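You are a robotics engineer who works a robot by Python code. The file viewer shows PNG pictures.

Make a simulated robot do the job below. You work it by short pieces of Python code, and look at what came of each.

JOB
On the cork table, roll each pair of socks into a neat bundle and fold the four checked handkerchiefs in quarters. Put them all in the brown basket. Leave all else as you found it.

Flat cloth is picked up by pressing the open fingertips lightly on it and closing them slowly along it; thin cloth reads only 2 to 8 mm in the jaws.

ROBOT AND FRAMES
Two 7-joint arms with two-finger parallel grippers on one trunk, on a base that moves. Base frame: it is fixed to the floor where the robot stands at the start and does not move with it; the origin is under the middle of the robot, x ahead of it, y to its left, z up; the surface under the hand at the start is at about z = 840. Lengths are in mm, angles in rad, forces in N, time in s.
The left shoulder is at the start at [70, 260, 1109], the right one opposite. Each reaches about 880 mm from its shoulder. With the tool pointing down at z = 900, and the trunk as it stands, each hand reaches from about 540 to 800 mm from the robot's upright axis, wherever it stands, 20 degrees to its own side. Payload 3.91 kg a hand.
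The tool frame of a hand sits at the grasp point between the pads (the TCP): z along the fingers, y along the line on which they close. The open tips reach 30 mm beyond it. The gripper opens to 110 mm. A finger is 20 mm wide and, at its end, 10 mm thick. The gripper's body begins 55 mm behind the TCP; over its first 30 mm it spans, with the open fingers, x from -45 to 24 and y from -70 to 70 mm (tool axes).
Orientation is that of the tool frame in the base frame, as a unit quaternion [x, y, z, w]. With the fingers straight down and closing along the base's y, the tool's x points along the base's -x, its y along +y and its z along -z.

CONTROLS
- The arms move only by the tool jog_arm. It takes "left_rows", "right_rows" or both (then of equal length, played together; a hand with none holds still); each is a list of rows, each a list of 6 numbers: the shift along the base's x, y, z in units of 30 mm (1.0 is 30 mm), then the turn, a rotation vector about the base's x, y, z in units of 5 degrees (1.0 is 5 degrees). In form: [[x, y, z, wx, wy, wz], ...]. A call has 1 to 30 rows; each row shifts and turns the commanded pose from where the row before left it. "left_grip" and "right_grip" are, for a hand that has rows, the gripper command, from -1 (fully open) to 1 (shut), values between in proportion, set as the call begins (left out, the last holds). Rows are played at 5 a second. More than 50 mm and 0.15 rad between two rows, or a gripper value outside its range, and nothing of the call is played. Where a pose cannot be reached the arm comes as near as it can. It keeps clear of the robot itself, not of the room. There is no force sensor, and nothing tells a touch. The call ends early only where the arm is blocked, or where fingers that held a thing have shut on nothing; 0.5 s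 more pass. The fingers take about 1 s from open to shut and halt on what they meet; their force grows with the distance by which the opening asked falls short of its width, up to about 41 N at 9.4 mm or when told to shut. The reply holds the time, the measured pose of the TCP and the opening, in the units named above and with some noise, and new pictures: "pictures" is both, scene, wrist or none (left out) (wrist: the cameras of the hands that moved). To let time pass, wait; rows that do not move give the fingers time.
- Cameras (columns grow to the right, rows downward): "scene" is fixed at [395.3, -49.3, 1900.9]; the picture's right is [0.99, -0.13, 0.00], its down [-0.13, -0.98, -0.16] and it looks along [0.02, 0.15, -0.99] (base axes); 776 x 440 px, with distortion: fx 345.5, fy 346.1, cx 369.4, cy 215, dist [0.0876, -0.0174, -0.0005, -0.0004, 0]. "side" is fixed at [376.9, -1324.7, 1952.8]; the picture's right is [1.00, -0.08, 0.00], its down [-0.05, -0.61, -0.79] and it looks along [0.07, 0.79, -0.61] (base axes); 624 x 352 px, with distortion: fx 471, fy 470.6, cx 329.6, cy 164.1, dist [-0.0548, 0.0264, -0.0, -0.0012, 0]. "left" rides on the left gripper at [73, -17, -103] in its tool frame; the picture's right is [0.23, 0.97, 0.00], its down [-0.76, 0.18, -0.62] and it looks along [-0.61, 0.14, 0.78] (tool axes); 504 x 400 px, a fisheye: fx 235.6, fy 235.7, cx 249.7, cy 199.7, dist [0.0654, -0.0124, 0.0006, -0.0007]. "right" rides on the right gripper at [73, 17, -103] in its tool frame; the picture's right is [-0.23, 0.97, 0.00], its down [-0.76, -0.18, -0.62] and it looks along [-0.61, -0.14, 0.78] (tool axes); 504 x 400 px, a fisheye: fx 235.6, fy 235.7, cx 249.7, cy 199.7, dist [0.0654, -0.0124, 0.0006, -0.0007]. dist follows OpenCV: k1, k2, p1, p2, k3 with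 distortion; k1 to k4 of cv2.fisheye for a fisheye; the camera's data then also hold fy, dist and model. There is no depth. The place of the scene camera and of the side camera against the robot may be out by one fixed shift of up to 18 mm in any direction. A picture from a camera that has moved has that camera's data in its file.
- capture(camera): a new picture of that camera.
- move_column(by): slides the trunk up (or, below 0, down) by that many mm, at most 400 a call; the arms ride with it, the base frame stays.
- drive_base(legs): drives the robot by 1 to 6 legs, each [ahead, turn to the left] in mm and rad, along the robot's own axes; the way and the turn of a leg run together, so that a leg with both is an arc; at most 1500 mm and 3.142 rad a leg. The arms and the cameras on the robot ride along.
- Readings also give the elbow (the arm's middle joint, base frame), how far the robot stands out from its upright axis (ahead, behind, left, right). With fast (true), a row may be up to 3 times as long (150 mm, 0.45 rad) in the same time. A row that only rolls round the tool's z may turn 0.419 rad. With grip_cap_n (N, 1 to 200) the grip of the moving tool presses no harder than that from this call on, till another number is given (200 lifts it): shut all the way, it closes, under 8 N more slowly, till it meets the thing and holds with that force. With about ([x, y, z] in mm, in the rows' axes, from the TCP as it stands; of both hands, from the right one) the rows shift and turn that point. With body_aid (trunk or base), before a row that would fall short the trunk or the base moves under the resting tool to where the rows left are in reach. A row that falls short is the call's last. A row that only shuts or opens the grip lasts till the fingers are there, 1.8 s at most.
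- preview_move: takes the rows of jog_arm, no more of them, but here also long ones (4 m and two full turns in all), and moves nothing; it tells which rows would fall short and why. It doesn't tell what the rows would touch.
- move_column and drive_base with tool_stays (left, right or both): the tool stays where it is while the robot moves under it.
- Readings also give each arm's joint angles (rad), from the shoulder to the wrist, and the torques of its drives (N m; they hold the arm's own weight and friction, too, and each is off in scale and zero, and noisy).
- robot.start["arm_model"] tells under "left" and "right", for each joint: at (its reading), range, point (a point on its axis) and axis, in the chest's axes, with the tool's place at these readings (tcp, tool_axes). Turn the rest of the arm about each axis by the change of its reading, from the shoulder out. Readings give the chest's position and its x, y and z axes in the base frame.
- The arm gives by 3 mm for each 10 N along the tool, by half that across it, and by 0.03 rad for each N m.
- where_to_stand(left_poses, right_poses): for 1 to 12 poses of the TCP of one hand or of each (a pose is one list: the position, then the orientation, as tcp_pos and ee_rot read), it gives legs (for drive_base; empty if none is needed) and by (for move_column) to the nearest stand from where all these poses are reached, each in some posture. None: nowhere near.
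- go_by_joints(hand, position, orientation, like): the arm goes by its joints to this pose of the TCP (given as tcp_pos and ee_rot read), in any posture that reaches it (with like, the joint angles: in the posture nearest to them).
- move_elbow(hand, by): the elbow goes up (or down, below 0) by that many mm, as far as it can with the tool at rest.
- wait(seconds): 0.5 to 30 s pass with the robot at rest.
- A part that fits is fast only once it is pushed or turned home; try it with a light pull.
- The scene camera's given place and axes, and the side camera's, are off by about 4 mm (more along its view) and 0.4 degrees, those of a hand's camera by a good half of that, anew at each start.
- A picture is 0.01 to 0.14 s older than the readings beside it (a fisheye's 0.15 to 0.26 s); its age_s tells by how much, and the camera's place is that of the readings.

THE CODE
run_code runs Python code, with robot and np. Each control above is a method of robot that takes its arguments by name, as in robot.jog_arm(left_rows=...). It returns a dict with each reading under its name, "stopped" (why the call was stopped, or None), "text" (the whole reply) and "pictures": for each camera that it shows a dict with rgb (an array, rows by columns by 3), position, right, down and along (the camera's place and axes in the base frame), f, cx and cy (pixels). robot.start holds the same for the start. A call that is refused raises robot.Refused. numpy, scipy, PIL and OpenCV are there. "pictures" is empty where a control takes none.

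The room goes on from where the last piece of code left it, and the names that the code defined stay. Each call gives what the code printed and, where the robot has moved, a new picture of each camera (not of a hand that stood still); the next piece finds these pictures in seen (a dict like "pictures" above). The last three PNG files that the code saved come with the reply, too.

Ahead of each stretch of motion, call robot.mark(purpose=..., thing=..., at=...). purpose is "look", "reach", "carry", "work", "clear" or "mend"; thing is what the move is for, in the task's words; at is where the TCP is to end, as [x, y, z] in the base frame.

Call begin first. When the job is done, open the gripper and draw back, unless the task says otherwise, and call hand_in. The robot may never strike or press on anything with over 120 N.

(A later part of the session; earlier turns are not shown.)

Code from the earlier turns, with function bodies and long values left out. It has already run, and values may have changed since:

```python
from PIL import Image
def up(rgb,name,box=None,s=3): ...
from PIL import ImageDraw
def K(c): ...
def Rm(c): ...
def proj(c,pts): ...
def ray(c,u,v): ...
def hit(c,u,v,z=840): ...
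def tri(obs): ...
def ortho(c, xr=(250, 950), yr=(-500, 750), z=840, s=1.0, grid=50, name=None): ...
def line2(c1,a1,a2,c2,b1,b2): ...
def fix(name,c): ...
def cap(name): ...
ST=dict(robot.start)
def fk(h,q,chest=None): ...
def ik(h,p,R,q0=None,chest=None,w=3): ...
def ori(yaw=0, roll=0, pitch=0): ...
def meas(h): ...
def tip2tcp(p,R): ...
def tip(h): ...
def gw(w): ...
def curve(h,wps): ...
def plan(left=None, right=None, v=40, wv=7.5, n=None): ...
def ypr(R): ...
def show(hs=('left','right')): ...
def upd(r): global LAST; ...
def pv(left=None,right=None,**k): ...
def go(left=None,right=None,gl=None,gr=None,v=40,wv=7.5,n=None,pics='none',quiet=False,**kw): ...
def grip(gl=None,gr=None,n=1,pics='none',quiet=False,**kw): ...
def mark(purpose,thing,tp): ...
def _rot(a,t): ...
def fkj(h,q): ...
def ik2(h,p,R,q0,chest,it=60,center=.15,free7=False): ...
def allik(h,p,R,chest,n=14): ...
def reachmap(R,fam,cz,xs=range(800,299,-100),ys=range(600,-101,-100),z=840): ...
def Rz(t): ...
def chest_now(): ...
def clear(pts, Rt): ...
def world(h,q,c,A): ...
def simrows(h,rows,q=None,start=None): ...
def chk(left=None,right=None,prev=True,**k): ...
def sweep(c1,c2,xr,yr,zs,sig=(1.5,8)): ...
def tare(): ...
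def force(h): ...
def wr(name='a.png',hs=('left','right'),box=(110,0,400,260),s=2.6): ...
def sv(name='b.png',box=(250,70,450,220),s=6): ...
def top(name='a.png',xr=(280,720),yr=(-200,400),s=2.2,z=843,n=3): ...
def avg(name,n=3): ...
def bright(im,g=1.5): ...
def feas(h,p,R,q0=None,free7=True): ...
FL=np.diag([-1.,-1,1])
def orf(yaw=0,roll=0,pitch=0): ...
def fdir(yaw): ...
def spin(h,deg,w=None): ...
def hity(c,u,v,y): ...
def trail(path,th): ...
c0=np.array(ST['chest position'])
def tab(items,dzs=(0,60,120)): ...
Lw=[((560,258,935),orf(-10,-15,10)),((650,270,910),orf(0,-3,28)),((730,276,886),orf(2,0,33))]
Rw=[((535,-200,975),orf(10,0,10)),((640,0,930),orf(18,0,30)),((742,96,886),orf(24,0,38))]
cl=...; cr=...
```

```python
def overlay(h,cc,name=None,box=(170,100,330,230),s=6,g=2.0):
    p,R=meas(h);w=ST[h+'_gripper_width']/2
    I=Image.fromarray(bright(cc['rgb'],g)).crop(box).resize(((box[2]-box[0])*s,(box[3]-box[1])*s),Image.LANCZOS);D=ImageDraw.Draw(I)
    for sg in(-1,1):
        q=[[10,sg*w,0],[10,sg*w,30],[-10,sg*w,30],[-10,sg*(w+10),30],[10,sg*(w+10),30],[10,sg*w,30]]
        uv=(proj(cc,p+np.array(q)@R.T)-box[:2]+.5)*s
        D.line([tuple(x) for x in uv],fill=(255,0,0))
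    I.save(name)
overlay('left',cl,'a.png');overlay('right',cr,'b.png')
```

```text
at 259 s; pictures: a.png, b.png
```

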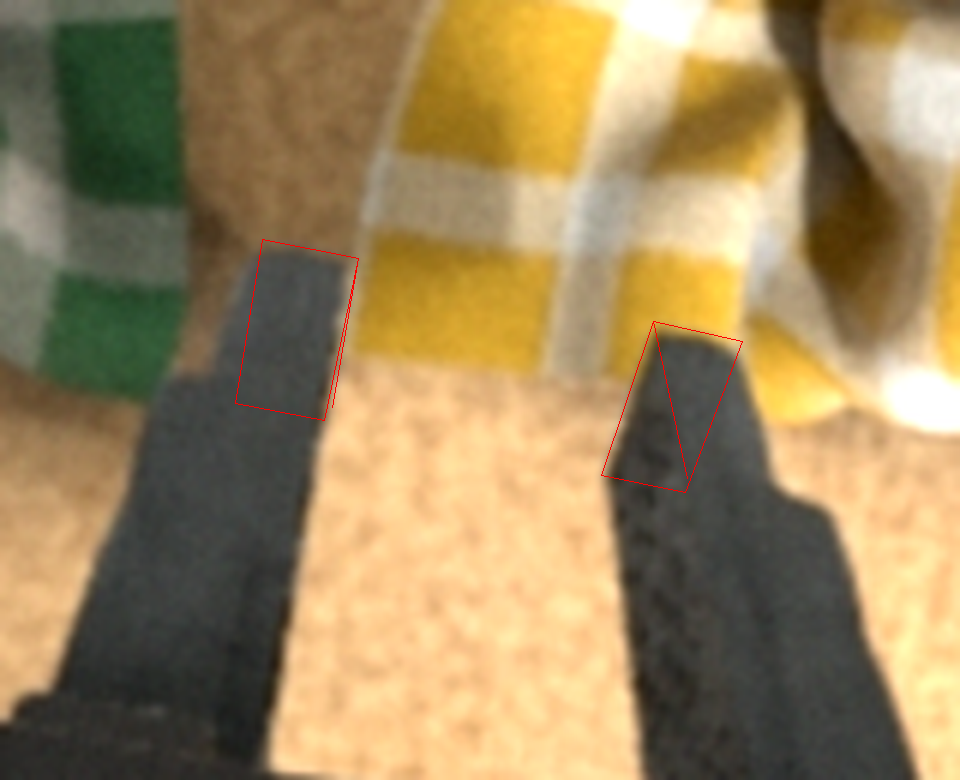

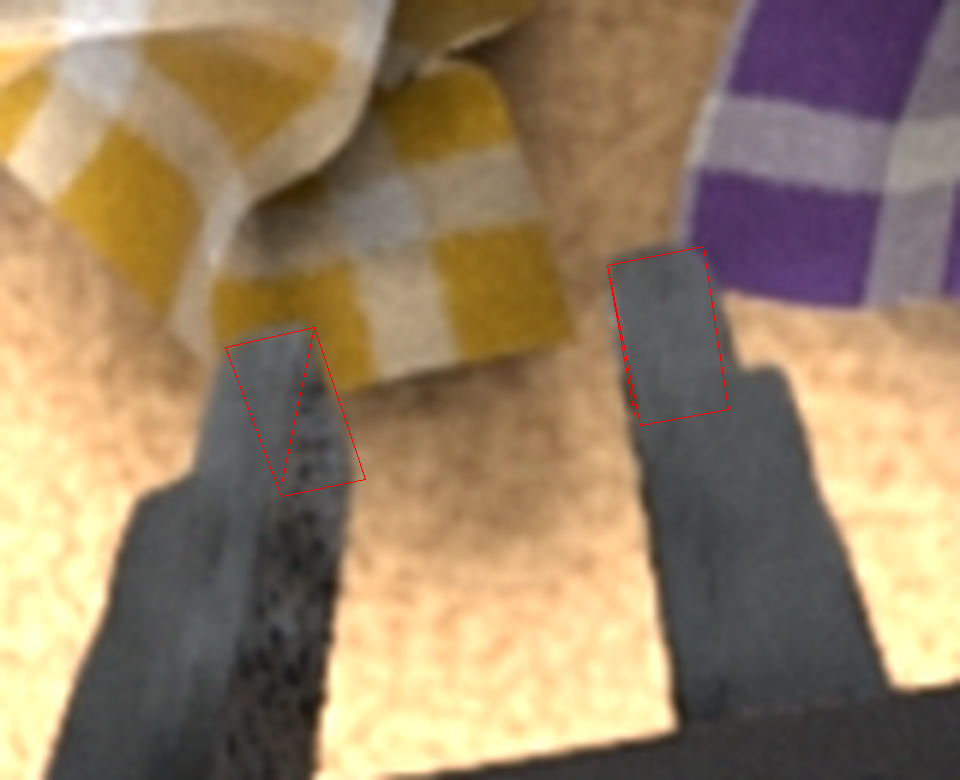

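```python
show()
```

```text
left tip [729.1 275.9 885.7] cmd [730. 276. 886.] ypr [-178.     0.2  -32.8] w 31.6 q [ 1.48  0.43 -2.11  1.4  -0.62 -0.44 -0.72] elb [446.0, 425.0, 1271.0] tq [25.84, 0.33, 7.12, -0.64, 0.88, -0.53, 0.0]
right tip [741.9  96.1 885.9] cmd [742.  96. 886.] ypr [-1.562e+02 -1.000e-01 -3.780e+01] w 31.6 q [ 1.43 -0.06 -2.12  1.14 -0.61 -0.44 -0.69] elb [527.0, -173.0, 1250.0] tq [19.96, 0.48, 2.13, -1.73, 0.48, -0.28, 0.03]
at 259 s; pictures: none, as the robot has not moved
```

```python
top('a.png',xr=(300,1000),yr=(-480,760),s=1.0)
wr('b.png',box=(0,0,504,400),s=1.6)
sv('c.png',box=(200,20,500,220),s=4)
```

```text
at 259 s; pictures: a.png, b.png, c.png
```

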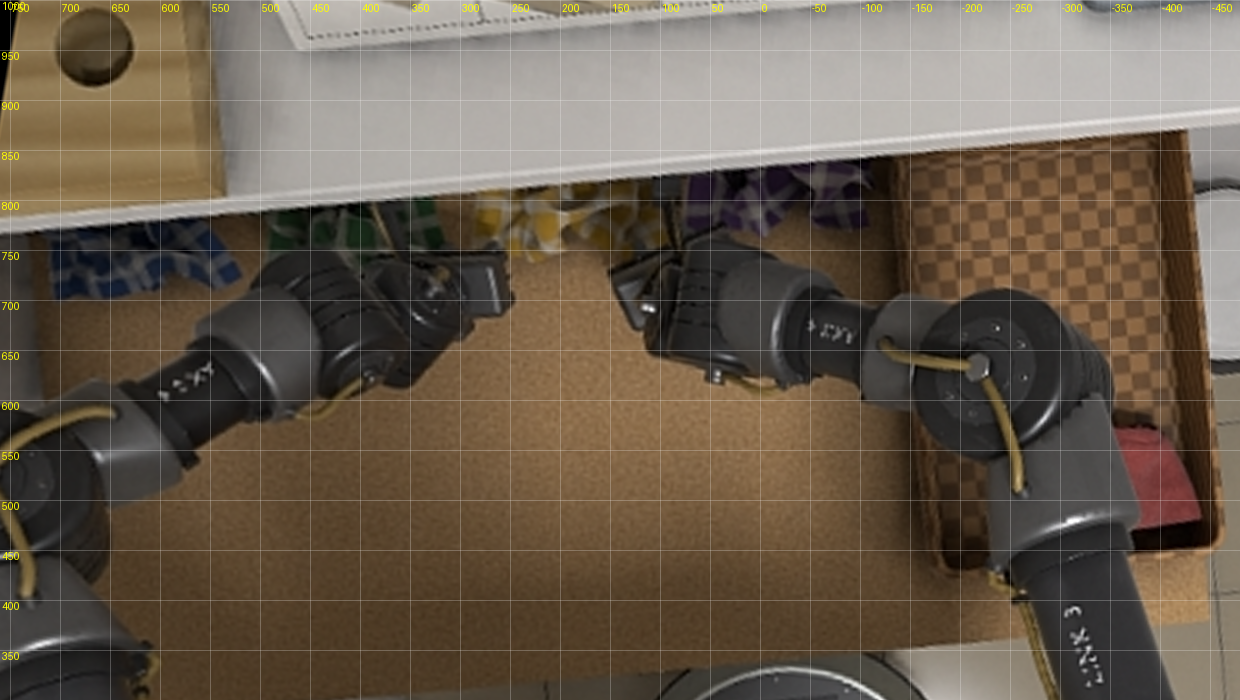

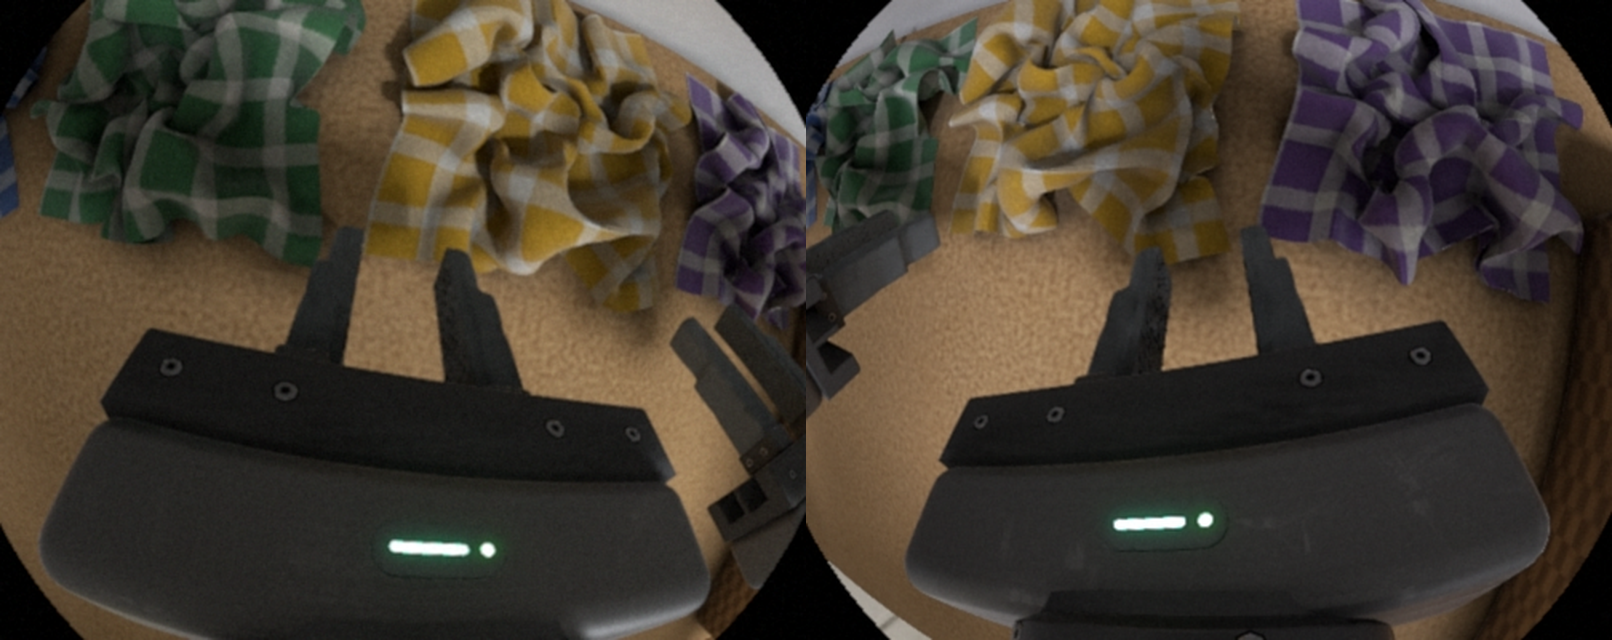

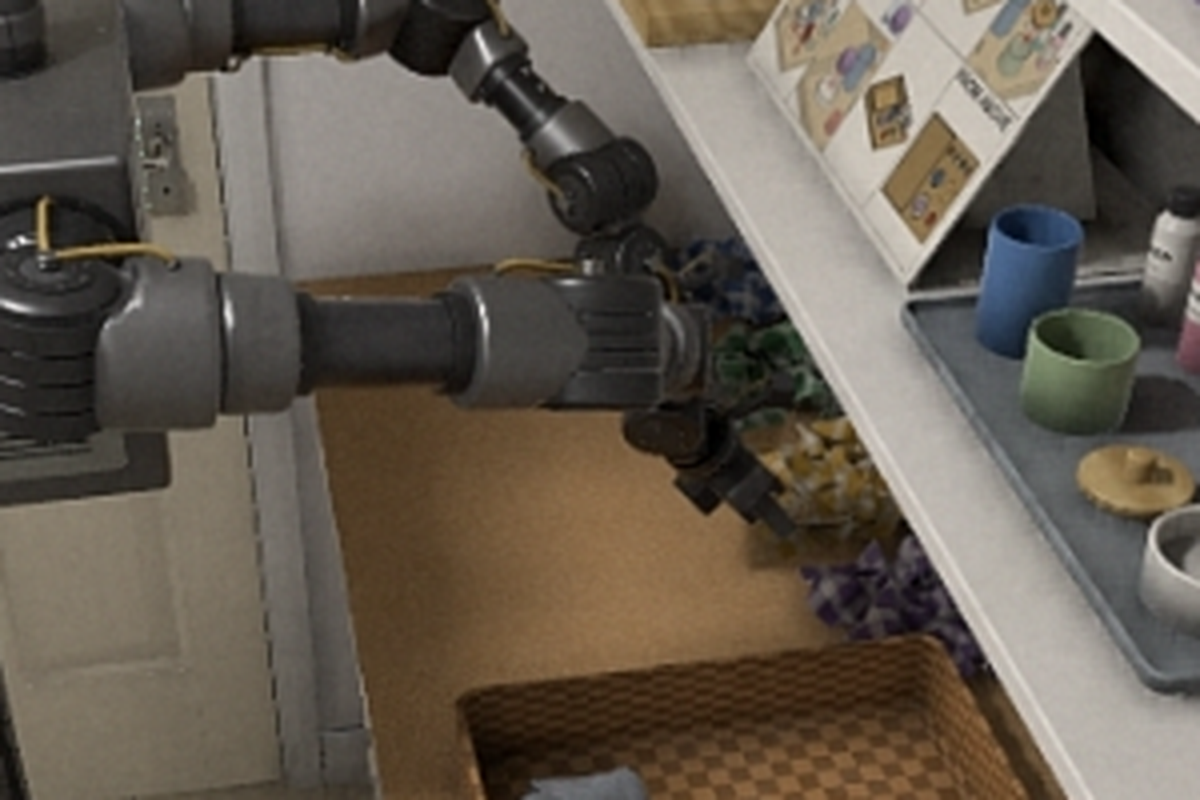

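```python
cl=avg('left',4);cr=avg('right',4)
a=ortho(cl,(690,900),(150,350),842,4,grid=20);b=ortho(cr,(690,900),(30,230),842,4,grid=20)
Image.fromarray(np.hstack([bright(a,1.4) if False else a,b])).save('a.png')
```

```text
at 259 s; pictures: a.png
```

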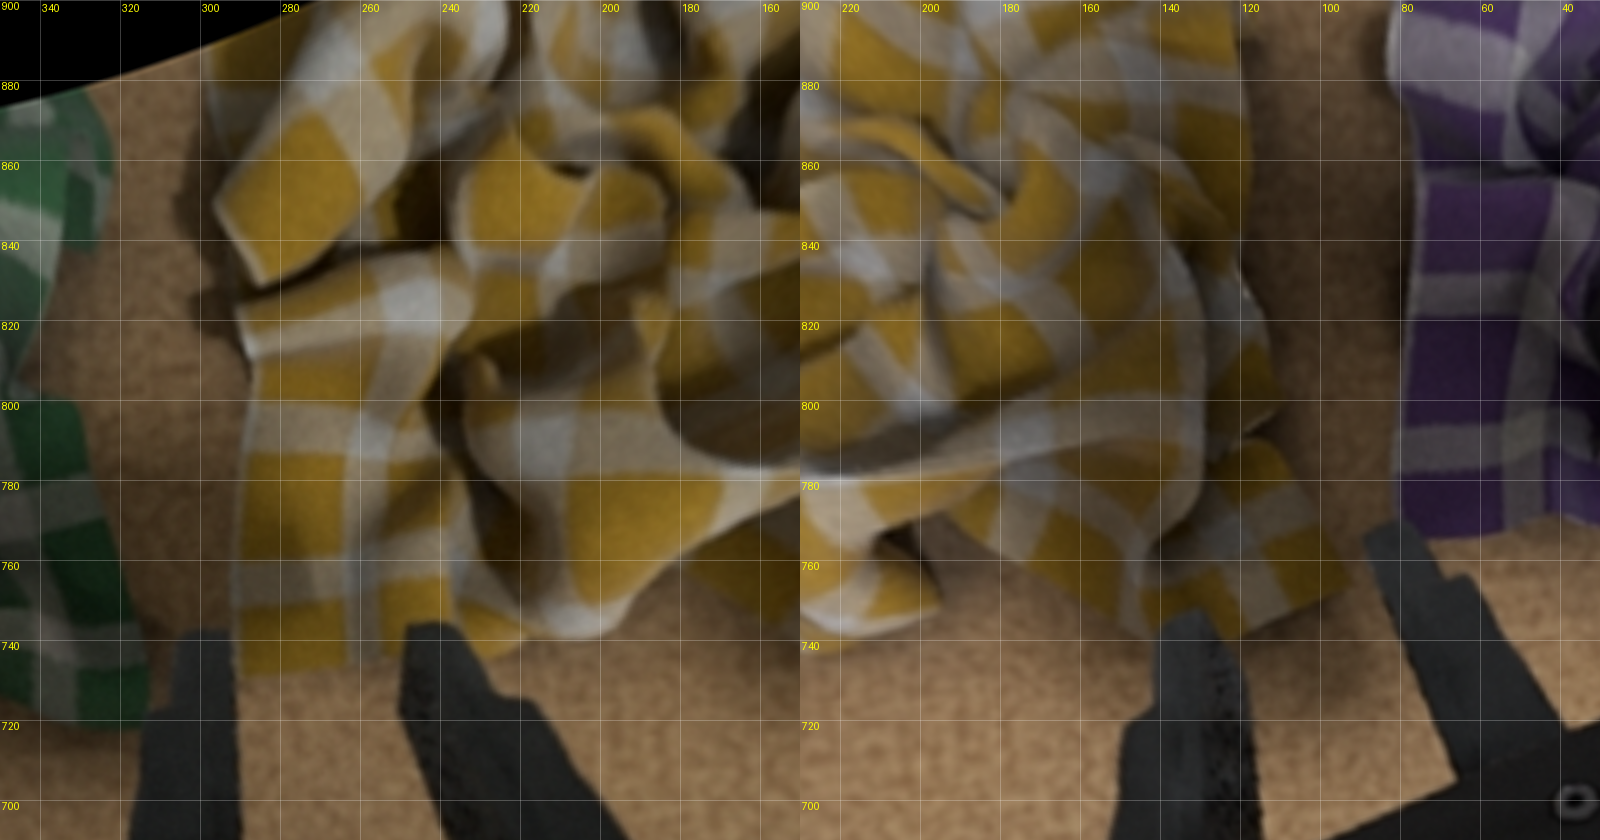

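```python
RL=orf(2,0,33);RR=orf(26,0,38)
L=[((748,277,862),RL),((750,277,843),RL)]
Rr=[((763,111,862),RR),((765,112,843.5),RR)]
mark('reach','yellow handkerchief',(750,277,843))
print(chk(left=L,right=Rr,v=15))
go(left=L,right=Rr,gl=28,gr=28,v=15)
wr('a.png')
```

```text
sim left 5 rows err 0 margin 0.46 shelf 52 wall 206 q [ 1.37  0.37 -2.09  1.2  -0.54 -0.39 -0.83] elb [ 448.  403. 1232.]
 sim right 5 rows err 0 margin 0.26 shelf 59 wall 551 q [ 1.29 -0.15 -2.12  0.82 -0.51 -0.32 -0.89] elb [ 506. -144. 1203.]
True
left tip [749.5 276.5 845.7] cmd [750. 277. 843.] ypr [-1.78e+02  1.00e-01 -3.31e+01] w 27.7 q [ 1.39  0.36 -2.13  1.2  -0.53 -0.37 -0.8 ] elb [451.0, 401.0, 1237.0] tq [22.34, 0.83, 4.85, -0.19, 0.31, -0.11, 0.0]
right tip [764.7 111.4 847. ] cmd [765.  112.  843.5] ypr [-154.    -0.   -38.4] w 27.7 q [ 1.3  -0.14 -2.13  0.84 -0.5  -0.32 -0.87] elb [507.0, -145.0, 1206.0] tq [15.96, -1.12, 0.7, -1.05, -0.08, 0.38, -0.08]
at 260 s; pictures: scene, right, left, side, a.png
```

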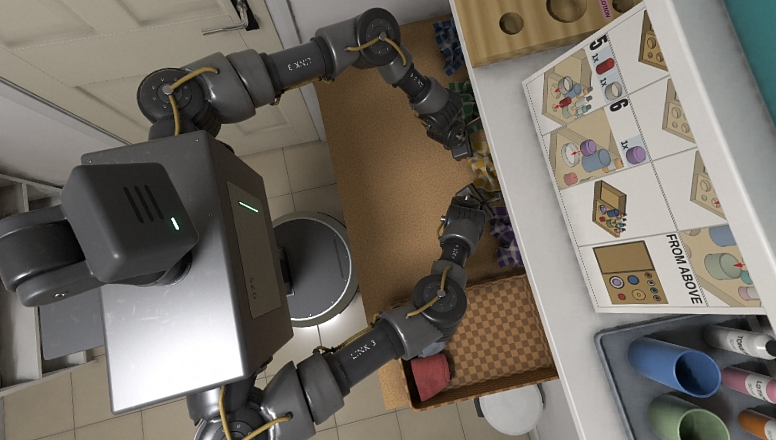

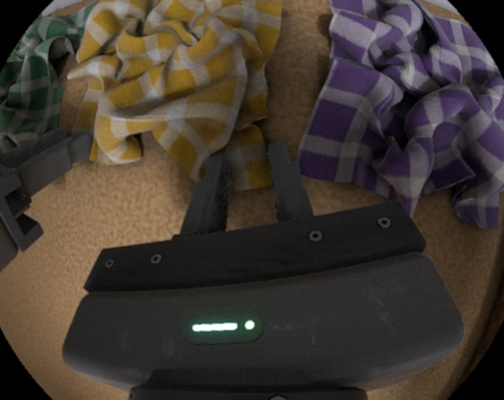

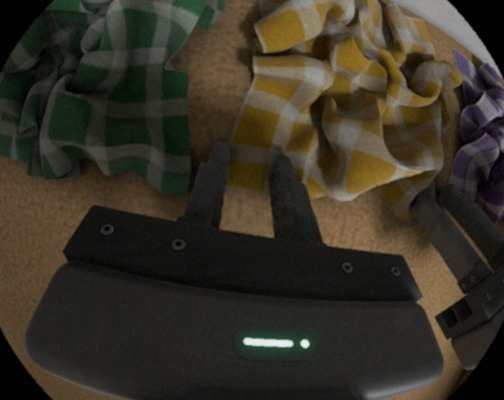

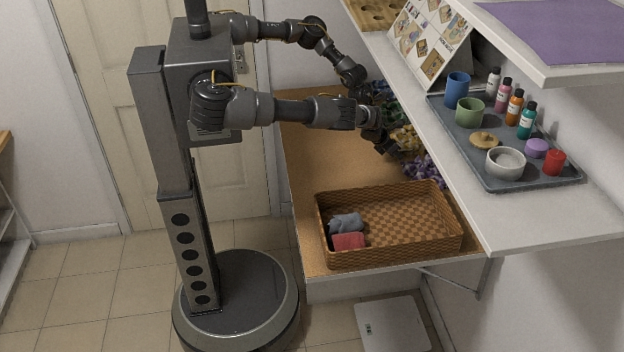

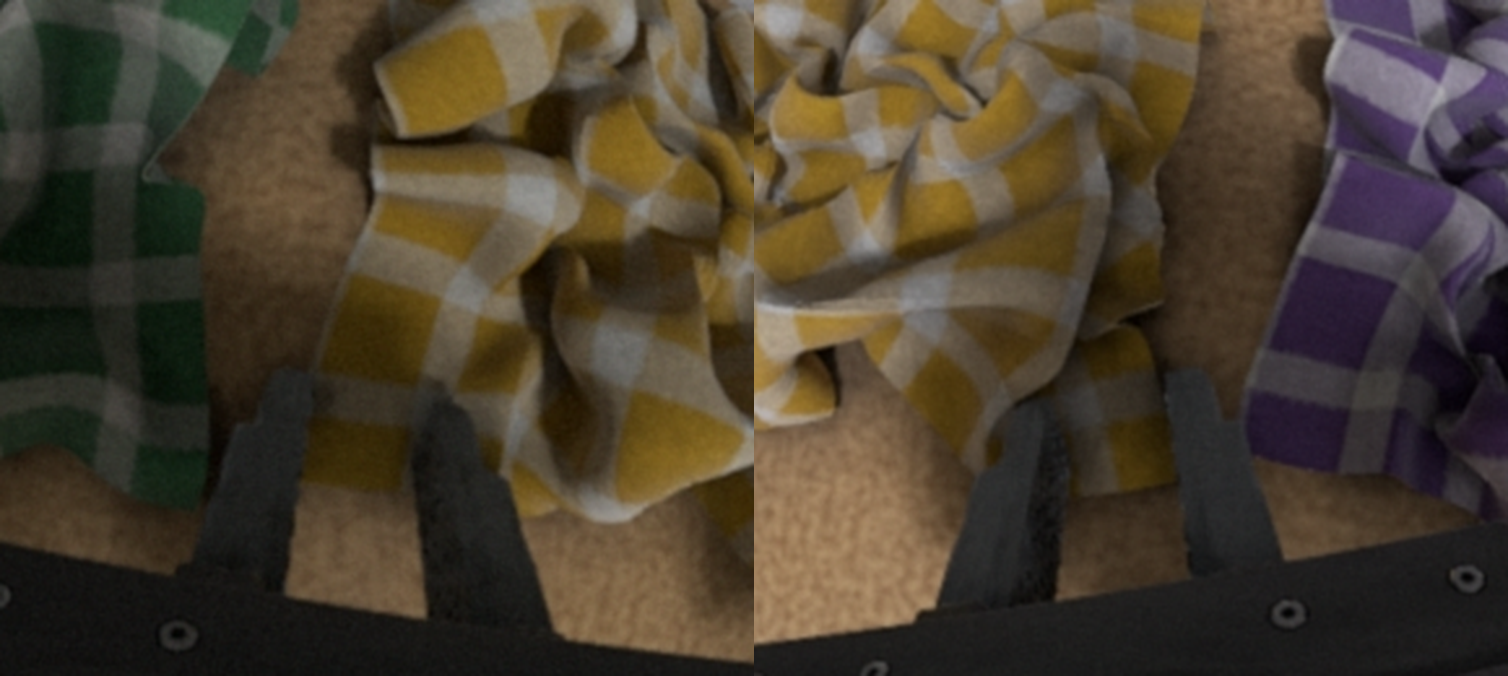

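```python
mark('work','yellow handkerchief',(750,277,843))
grip(gl=0,gr=0,grip_cap_n=15)
wr('a.png')
```

```text
left tip [749.2 277.4 845.6] cmd [750. 277. 843.] ypr [-177.9    0.   -33.2] w 2.0 q [ 1.39  0.36 -2.12  1.2  -0.53 -0.38 -0.8 ] elb [451.0, 401.0, 1237.0] tq [22.32, 0.84, 5.44, 0.01, 0.29, -0.21, 0.0]
right tip [763.5 113.9 847.1] cmd [765.  112.  843.5] ypr [-153.8   -0.   -38.6] w 2.0 q [ 1.3  -0.14 -2.13  0.84 -0.5  -0.33 -0.87] elb [507.0, -145.0, 1206.0] tq [15.91, 1.33, 0.26, -1.76, -0.74, 0.03, 0.03]
at 262 s; pictures: scene, right, left, side, a.png
```

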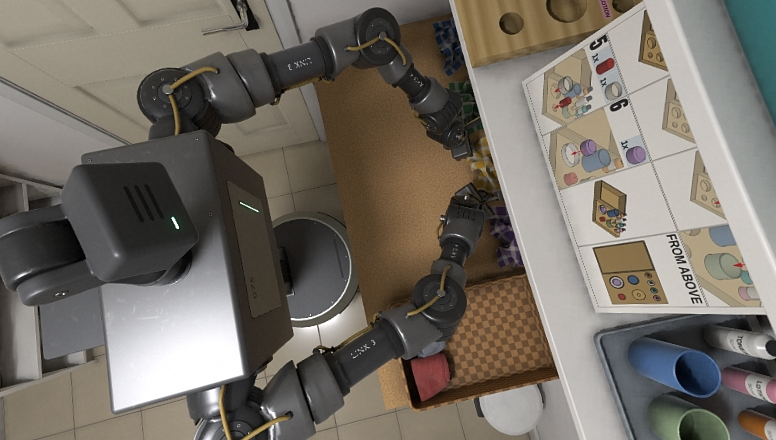

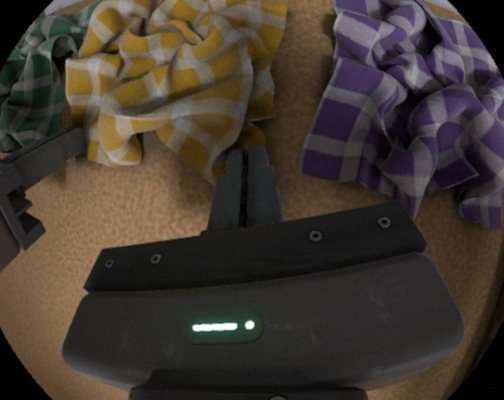

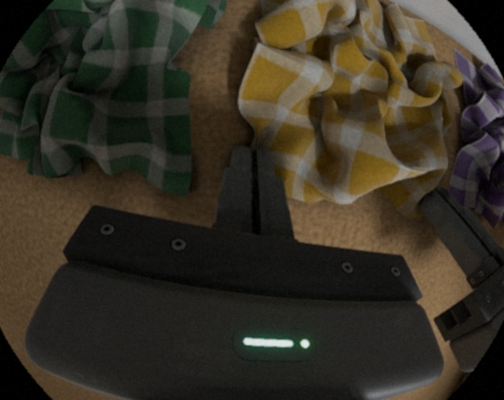

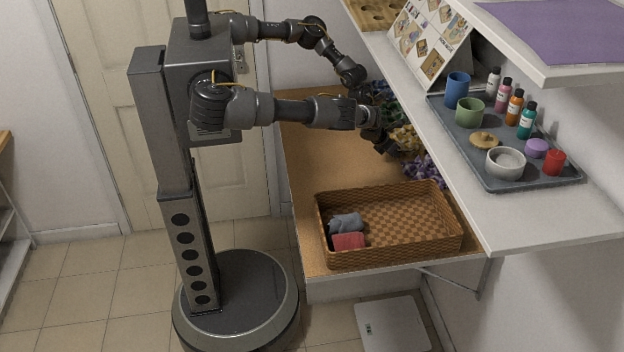

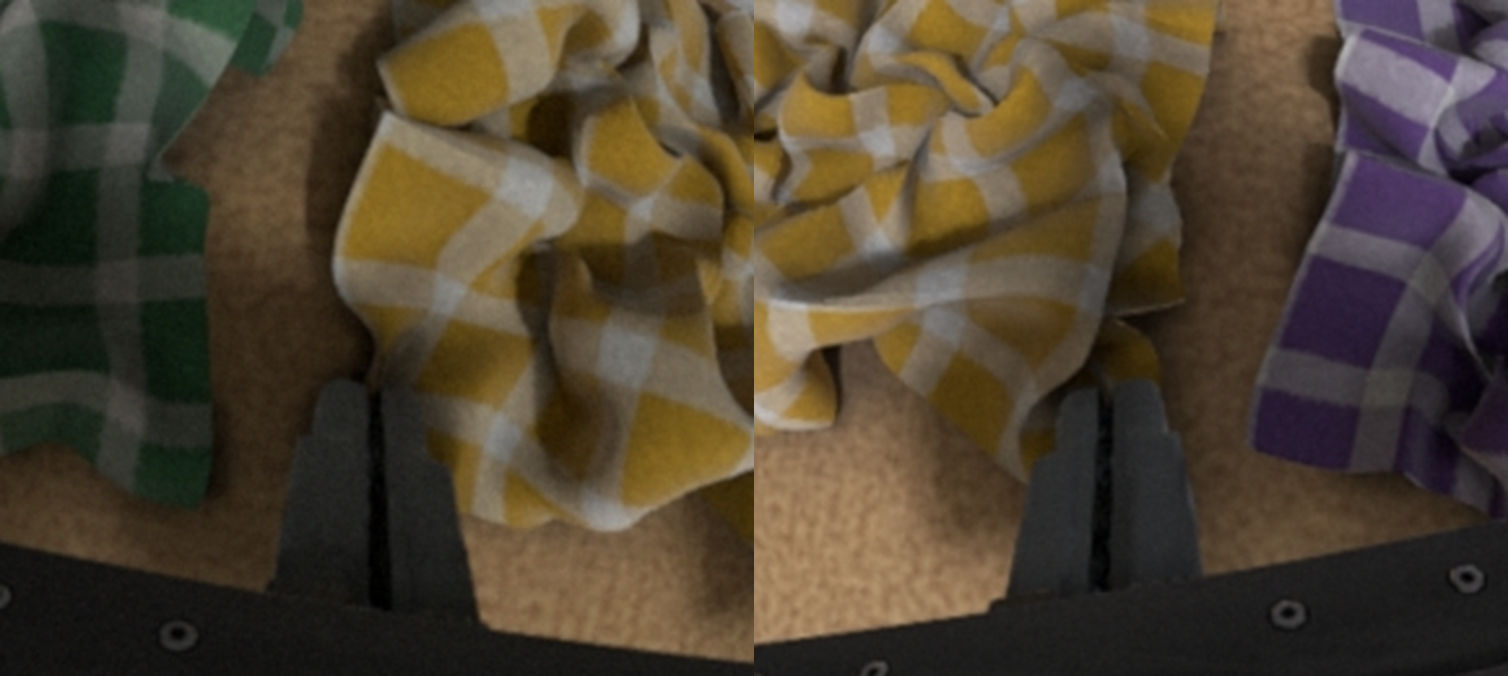

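```python
L=[((742,277,868),orf(2,0,33)),((650,275,935),orf(2,0,32)),((560,262,1020),orf(3,-5,26)),((520,250,1100),orf(4,-10,18))]
Rr=[((756,112,869),orf(24,0,38)),((660,95,935),orf(14,0,35)),((575,68,1020),orf(7,5,27)),((535,50,1100),orf(4,10,18))]
print(chk(left=L,right=Rr,v=30))
```

```text
sim left 14 rows err 0 margin 0.21 shelf 45 wall 108 q [ 1.98  0.72 -1.91  2.3  -1.14 -0.12 -0.02] elb [ 365.  512. 1432.]
 sim right 14 rows err 0 margin 0.03 shelf 47 wall 543 q [ 1.85  0.07 -1.68  2.02 -1.34 -0.15  0.44] elb [ 526. -220. 1420.]
True
at 262 s; pictures: scene, side
```

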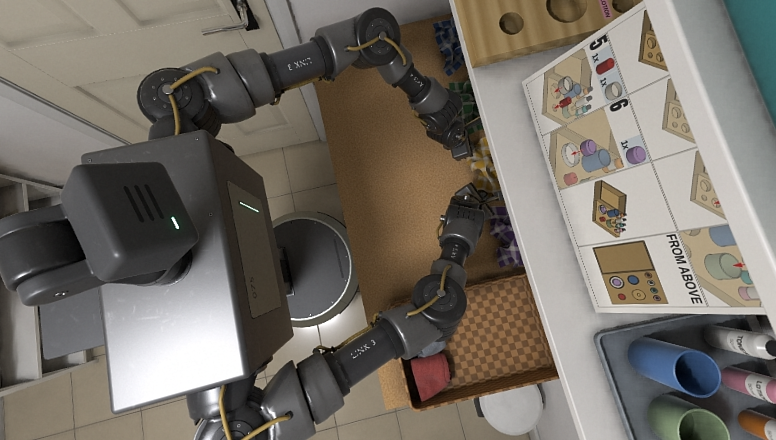

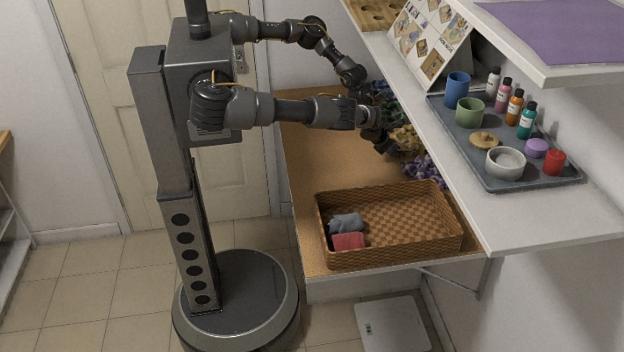

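```python
c0=np.array(ST['chest position'])
tab([('right',(x,y,z),orf(4,ro,pi)) for x,y,z,ro,pi in [(535,30,1100,15,18),(535,10,1100,15,18),(535,10,1100,20,18),(535,30,1100,20,25),(500,10,1100,20,15),(480,0,1120,20,15),(480,-20,1120,15,15),(480,-20,1120,15,25),(450,-20,1120,20,20)]]+
    [('left',(x,y,z),orf(4,ro,pi)) for x,y,z,ro,pi in [(520,230,1100,-10,18),(520,230,1100,-15,18),(480,230,1120,-15,15),(480,230,1120,-15,25),(450,230,1120,-20,20),(450,230,1120,-10,20)]],dzs=(-30,0,40,80))
```

```text
r (535, 30, 1100) [ 4. 15. 18.] 0.38/ 49/614 | 0.38/ 49/614 | 0.40/ 49/614 | 0.43/ 49/614
r (535, 10, 1100) [ 4. 15. 18.] 0.33/ 50/634 | 0.34/ 50/634 | 0.35/ 50/634 | 0.38/ 50/634
r (535, 10, 1100) [ 4. 20. 18.] 0.30/ 51/643 | 0.30/ 51/643 | 0.32/ 51/643 | 0.36/ 51/643
r (535, 30, 1100) [ 4. 20. 25.] 0.27/ 67/621 | 0.28/ 67/621 | 0.30/ 67/621 | 0.34/ 61/621
r (500, 10, 1100) [ 4. 20. 15.] 0.22/ 78/641 | 0.23/ 78/641 | 0.24/ 75/641 | 0.28/ 64/641
r (480, 0, 1120) [ 4. 20. 15.] 0.15/ 98/649 | 0.14/ 98/649 | 0.15/ 86/649 | 0.18/ 70/649
r (480, -20, 1120) [ 4. 15. 15.] 0.14/100/659 | 0.13/100/659 | 0.14/ 92/659 | 0.16/ 75/659
r (480, -20, 1120) [ 4. 15. 25.] 0.03/126/658 | 0.03/126/658 | 0.04/102/658 | 0.07/ 82/658
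r (450, -20, 1120) [ 4. 20. 20.]      -       |      -       |      -       | 0.00/ 77/665
l (520, 230, 1100) [  4. -10.  18.] 0.21/ 47/135 | 0.21/ 47/135 | 0.22/ 47/136 | 0.26/ 47/135
l (520, 230, 1100) [  4. -15.  18.] 0.21/ 47/108 | 0.21/ 47/108 | 0.22/ 47/107 | 0.26/ 47/106
l (480, 230, 1120) [  4. -15.  15.] 0.10/ 79/101 | 0.10/ 79/102 | 0.10/ 79/103 | 0.13/ 79/102
l (480, 230, 1120) [  4. -15.  25.]      -       |      -       |      -       | 0.01/105/113
l (450, 230, 1120) [  4. -20.  20.]      -       |      -       |      -       |      -      
l (450, 230, 1120) [  4. -10.  20.]      -       |      -       |      -       |      -
at 262 s; pictures: none, as the robot has not moved
```

```python
L=[((742,277,868),orf(2,0,33)),((650,272,935),orf(2,0,32)),((560,250,1020),orf(3,-6,26)),((520,230,1100),orf(4,-12,18))]
Rr=[((756,112,869),orf(24,0,38)),((660,92,935),orf(14,2,35)),((575,56,1020),orf(7,9,27)),((535,30,1100),orf(4,15,18))]
ok=chk(left=L,right=Rr,v=30)
if ok:
    mark('carry','yellow handkerchief',(520,230,1100))
    go(left=L,right=Rr,v=30)
    sv('a.png',box=(250,60,450,220),s=5); wr('b.png',box=(0,0,504,400),s=1.6)
```

```text
sim left 14 rows err 0 margin 0.21 shelf 47 wall 117 q [ 1.96  0.69 -1.89  2.31 -1.11 -0.13  0.02] elb [ 374.  504. 1430.]
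 sim right 14 rows err 0 margin 0.08 shelf 49 wall 545 q [ 1.82  0.19 -1.66  2.12 -1.3  -0.21  0.44] elb [ 532. -264. 1409.]
left tip [ 518.9  230.3 1099.8] cmd [ 520.  230. 1100.] ypr [-175.8   11.9  -18. ] w 2.0 q [ 1.99  0.69 -1.93  2.32 -1.09 -0.14  0.04] elb [374.0, 502.0, 1437.0] tq [18.19, -1.43, 7.12, -1.19, 0.51, -0.51, -0.02]
right tip [ 535.2   29.7 1099.8] cmd [ 535.   30. 1100.] ypr [-175.8  -15.1  -18.1] w 2.0 q [ 1.91  0.18 -1.78  2.13 -1.16 -0.19  0.46] elb [525.0, -261.0, 1439.0] tq [15.37, 1.98, 3.23, -3.03, -0.1, -0.1, -0.07]
at 267 s; pictures: scene, right, left, side, a.png, b.png
```

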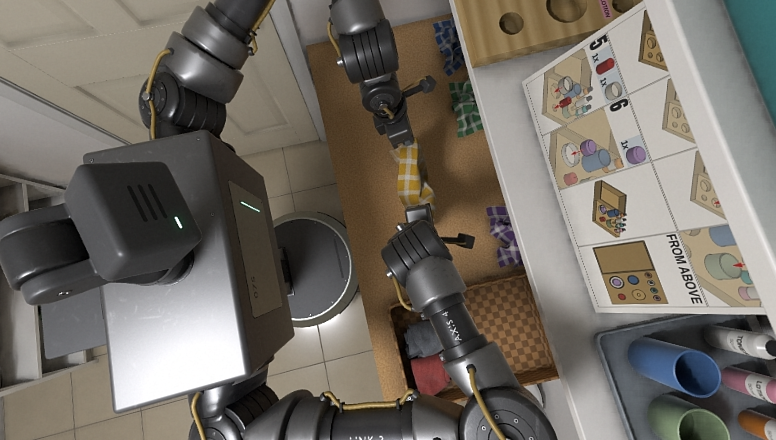

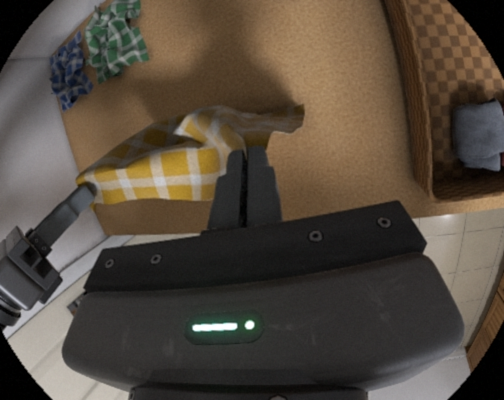

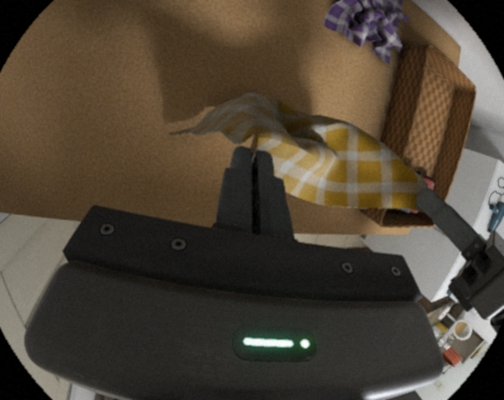

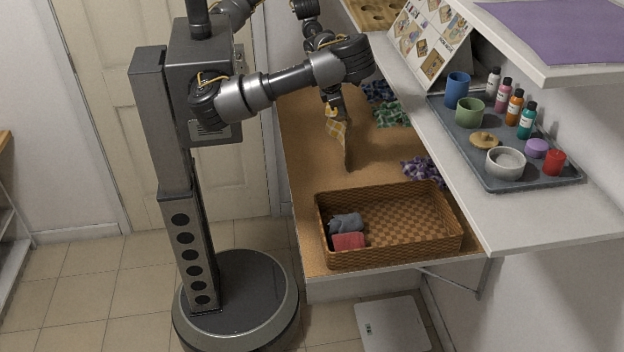

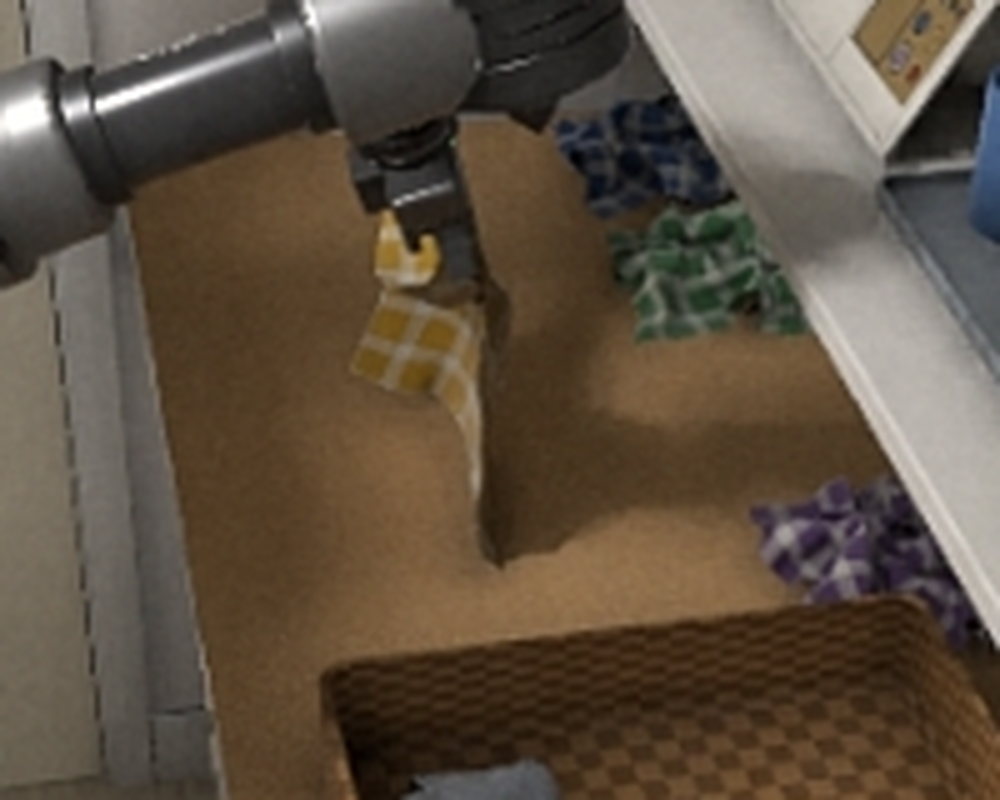

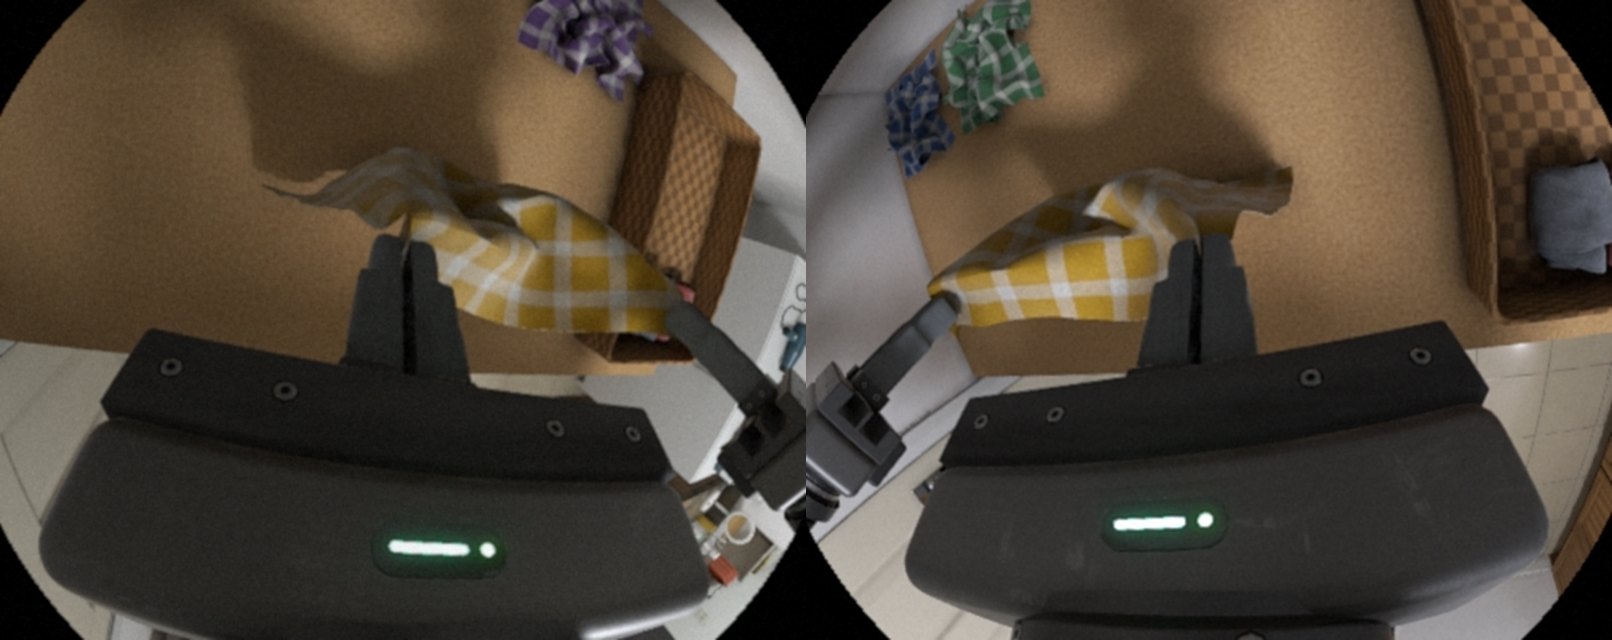

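```python
cl=avg('left',4);cr=avg('right',4);cs=avg('side',4);ct=avg('scene',4)
up(bright(cl['rgb'],1.3),'a.png',(140,70,450,230),5)
up(bright(cr['rgb'],1.3),'b.png',(60,70,370,230),5)
up(bright(ct['rgb'],1.3),'c.png',(370,120,460,230),9)
for z in (840,850,860,870): print(z,hit(cl,164,116,z).round(),hit(cr,304,105,z).round(),hit(cs,350,173.4,z).round())
```

```text
840 [517. 304. 840.] [565.  19. 840.] [568.  23. 840.]
850 [518. 304. 850.] [566.  18. 850.] [566.  10. 850.]
860 [518. 303. 860.] [566.  17. 860.] [565.  -2. 860.]
870 [519. 303. 870.] [566.  16. 870.] [563. -14. 870.]
at 268 s; pictures: a.png, b.png, c.png
```

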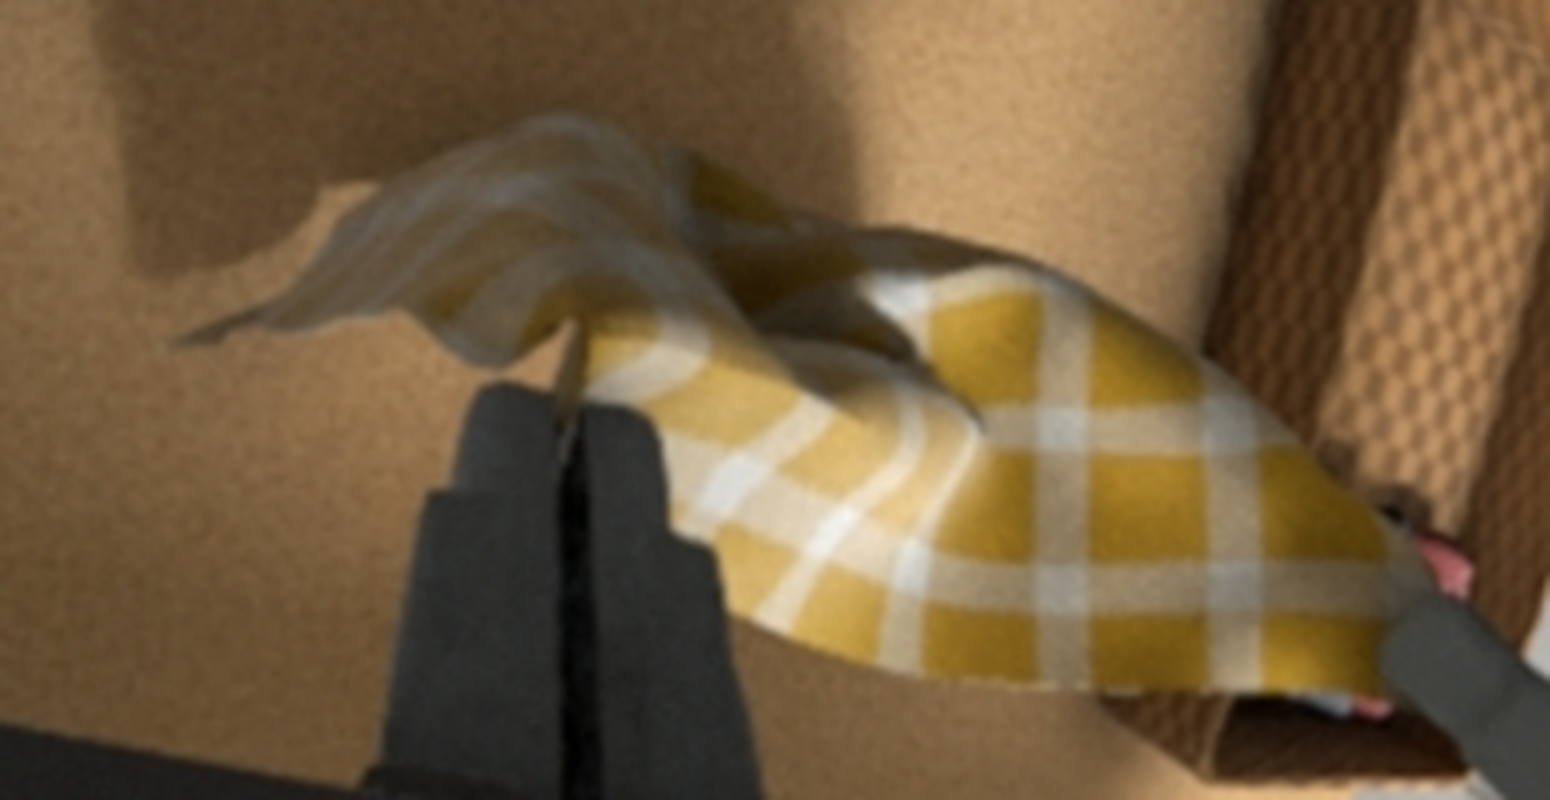

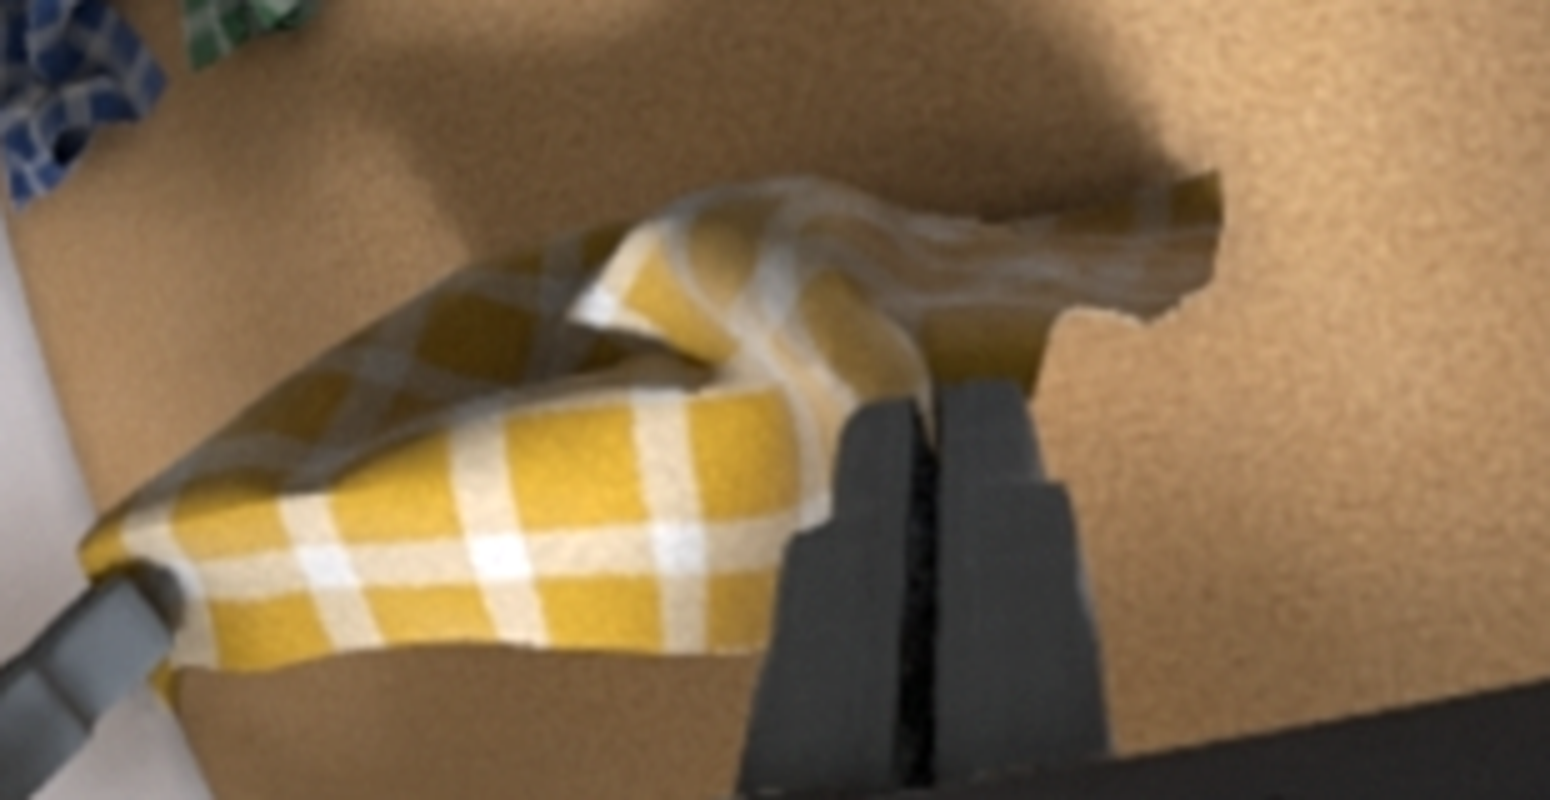

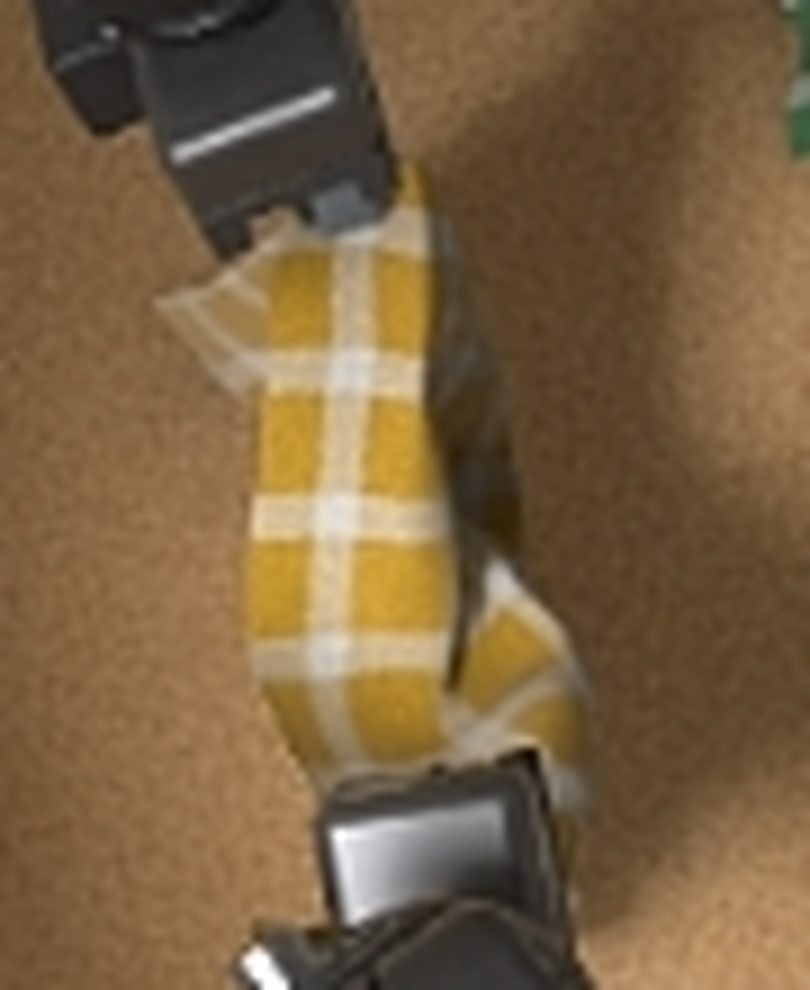

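```python
for y in (0,30,60,100,130,160): print(y,hity(cs,320,134.4,y).round(),hity(cs,327,118,y).round(),hity(cs,336,139,y).round())
print(proj(cs,np.array([tip('left'),tip('right')])))
cs=avg('side',8)
up(bright(cs['rgb'],1.3),'a.png',(300,85,380,185),10)
up(bright(cl['rgb'],1.6),'b.png',(340,130,500,290),6)
```

```text
0 [ 456.    0. 1039.] [ 480.    0. 1104.] [ 512.    0. 1016.]
30 [ 458.   30. 1018.] [ 483.   30. 1085.] [515.  30. 995.]
60 [460.  60. 998.] [ 485.   60. 1066.] [518.  60. 974.]
100 [462. 100. 971.] [ 488.  100. 1041.] [522. 100. 946.]
130 [464. 130. 950.] [ 491.  130. 1022.] [525. 130. 925.]
160 [466. 160. 930.] [ 493.  160. 1003.] [528. 160. 905.]
[[332.27898954  85.89433015]
 [342.25058405 113.72992752]]
at 268 s; pictures: a.png, b.png
```

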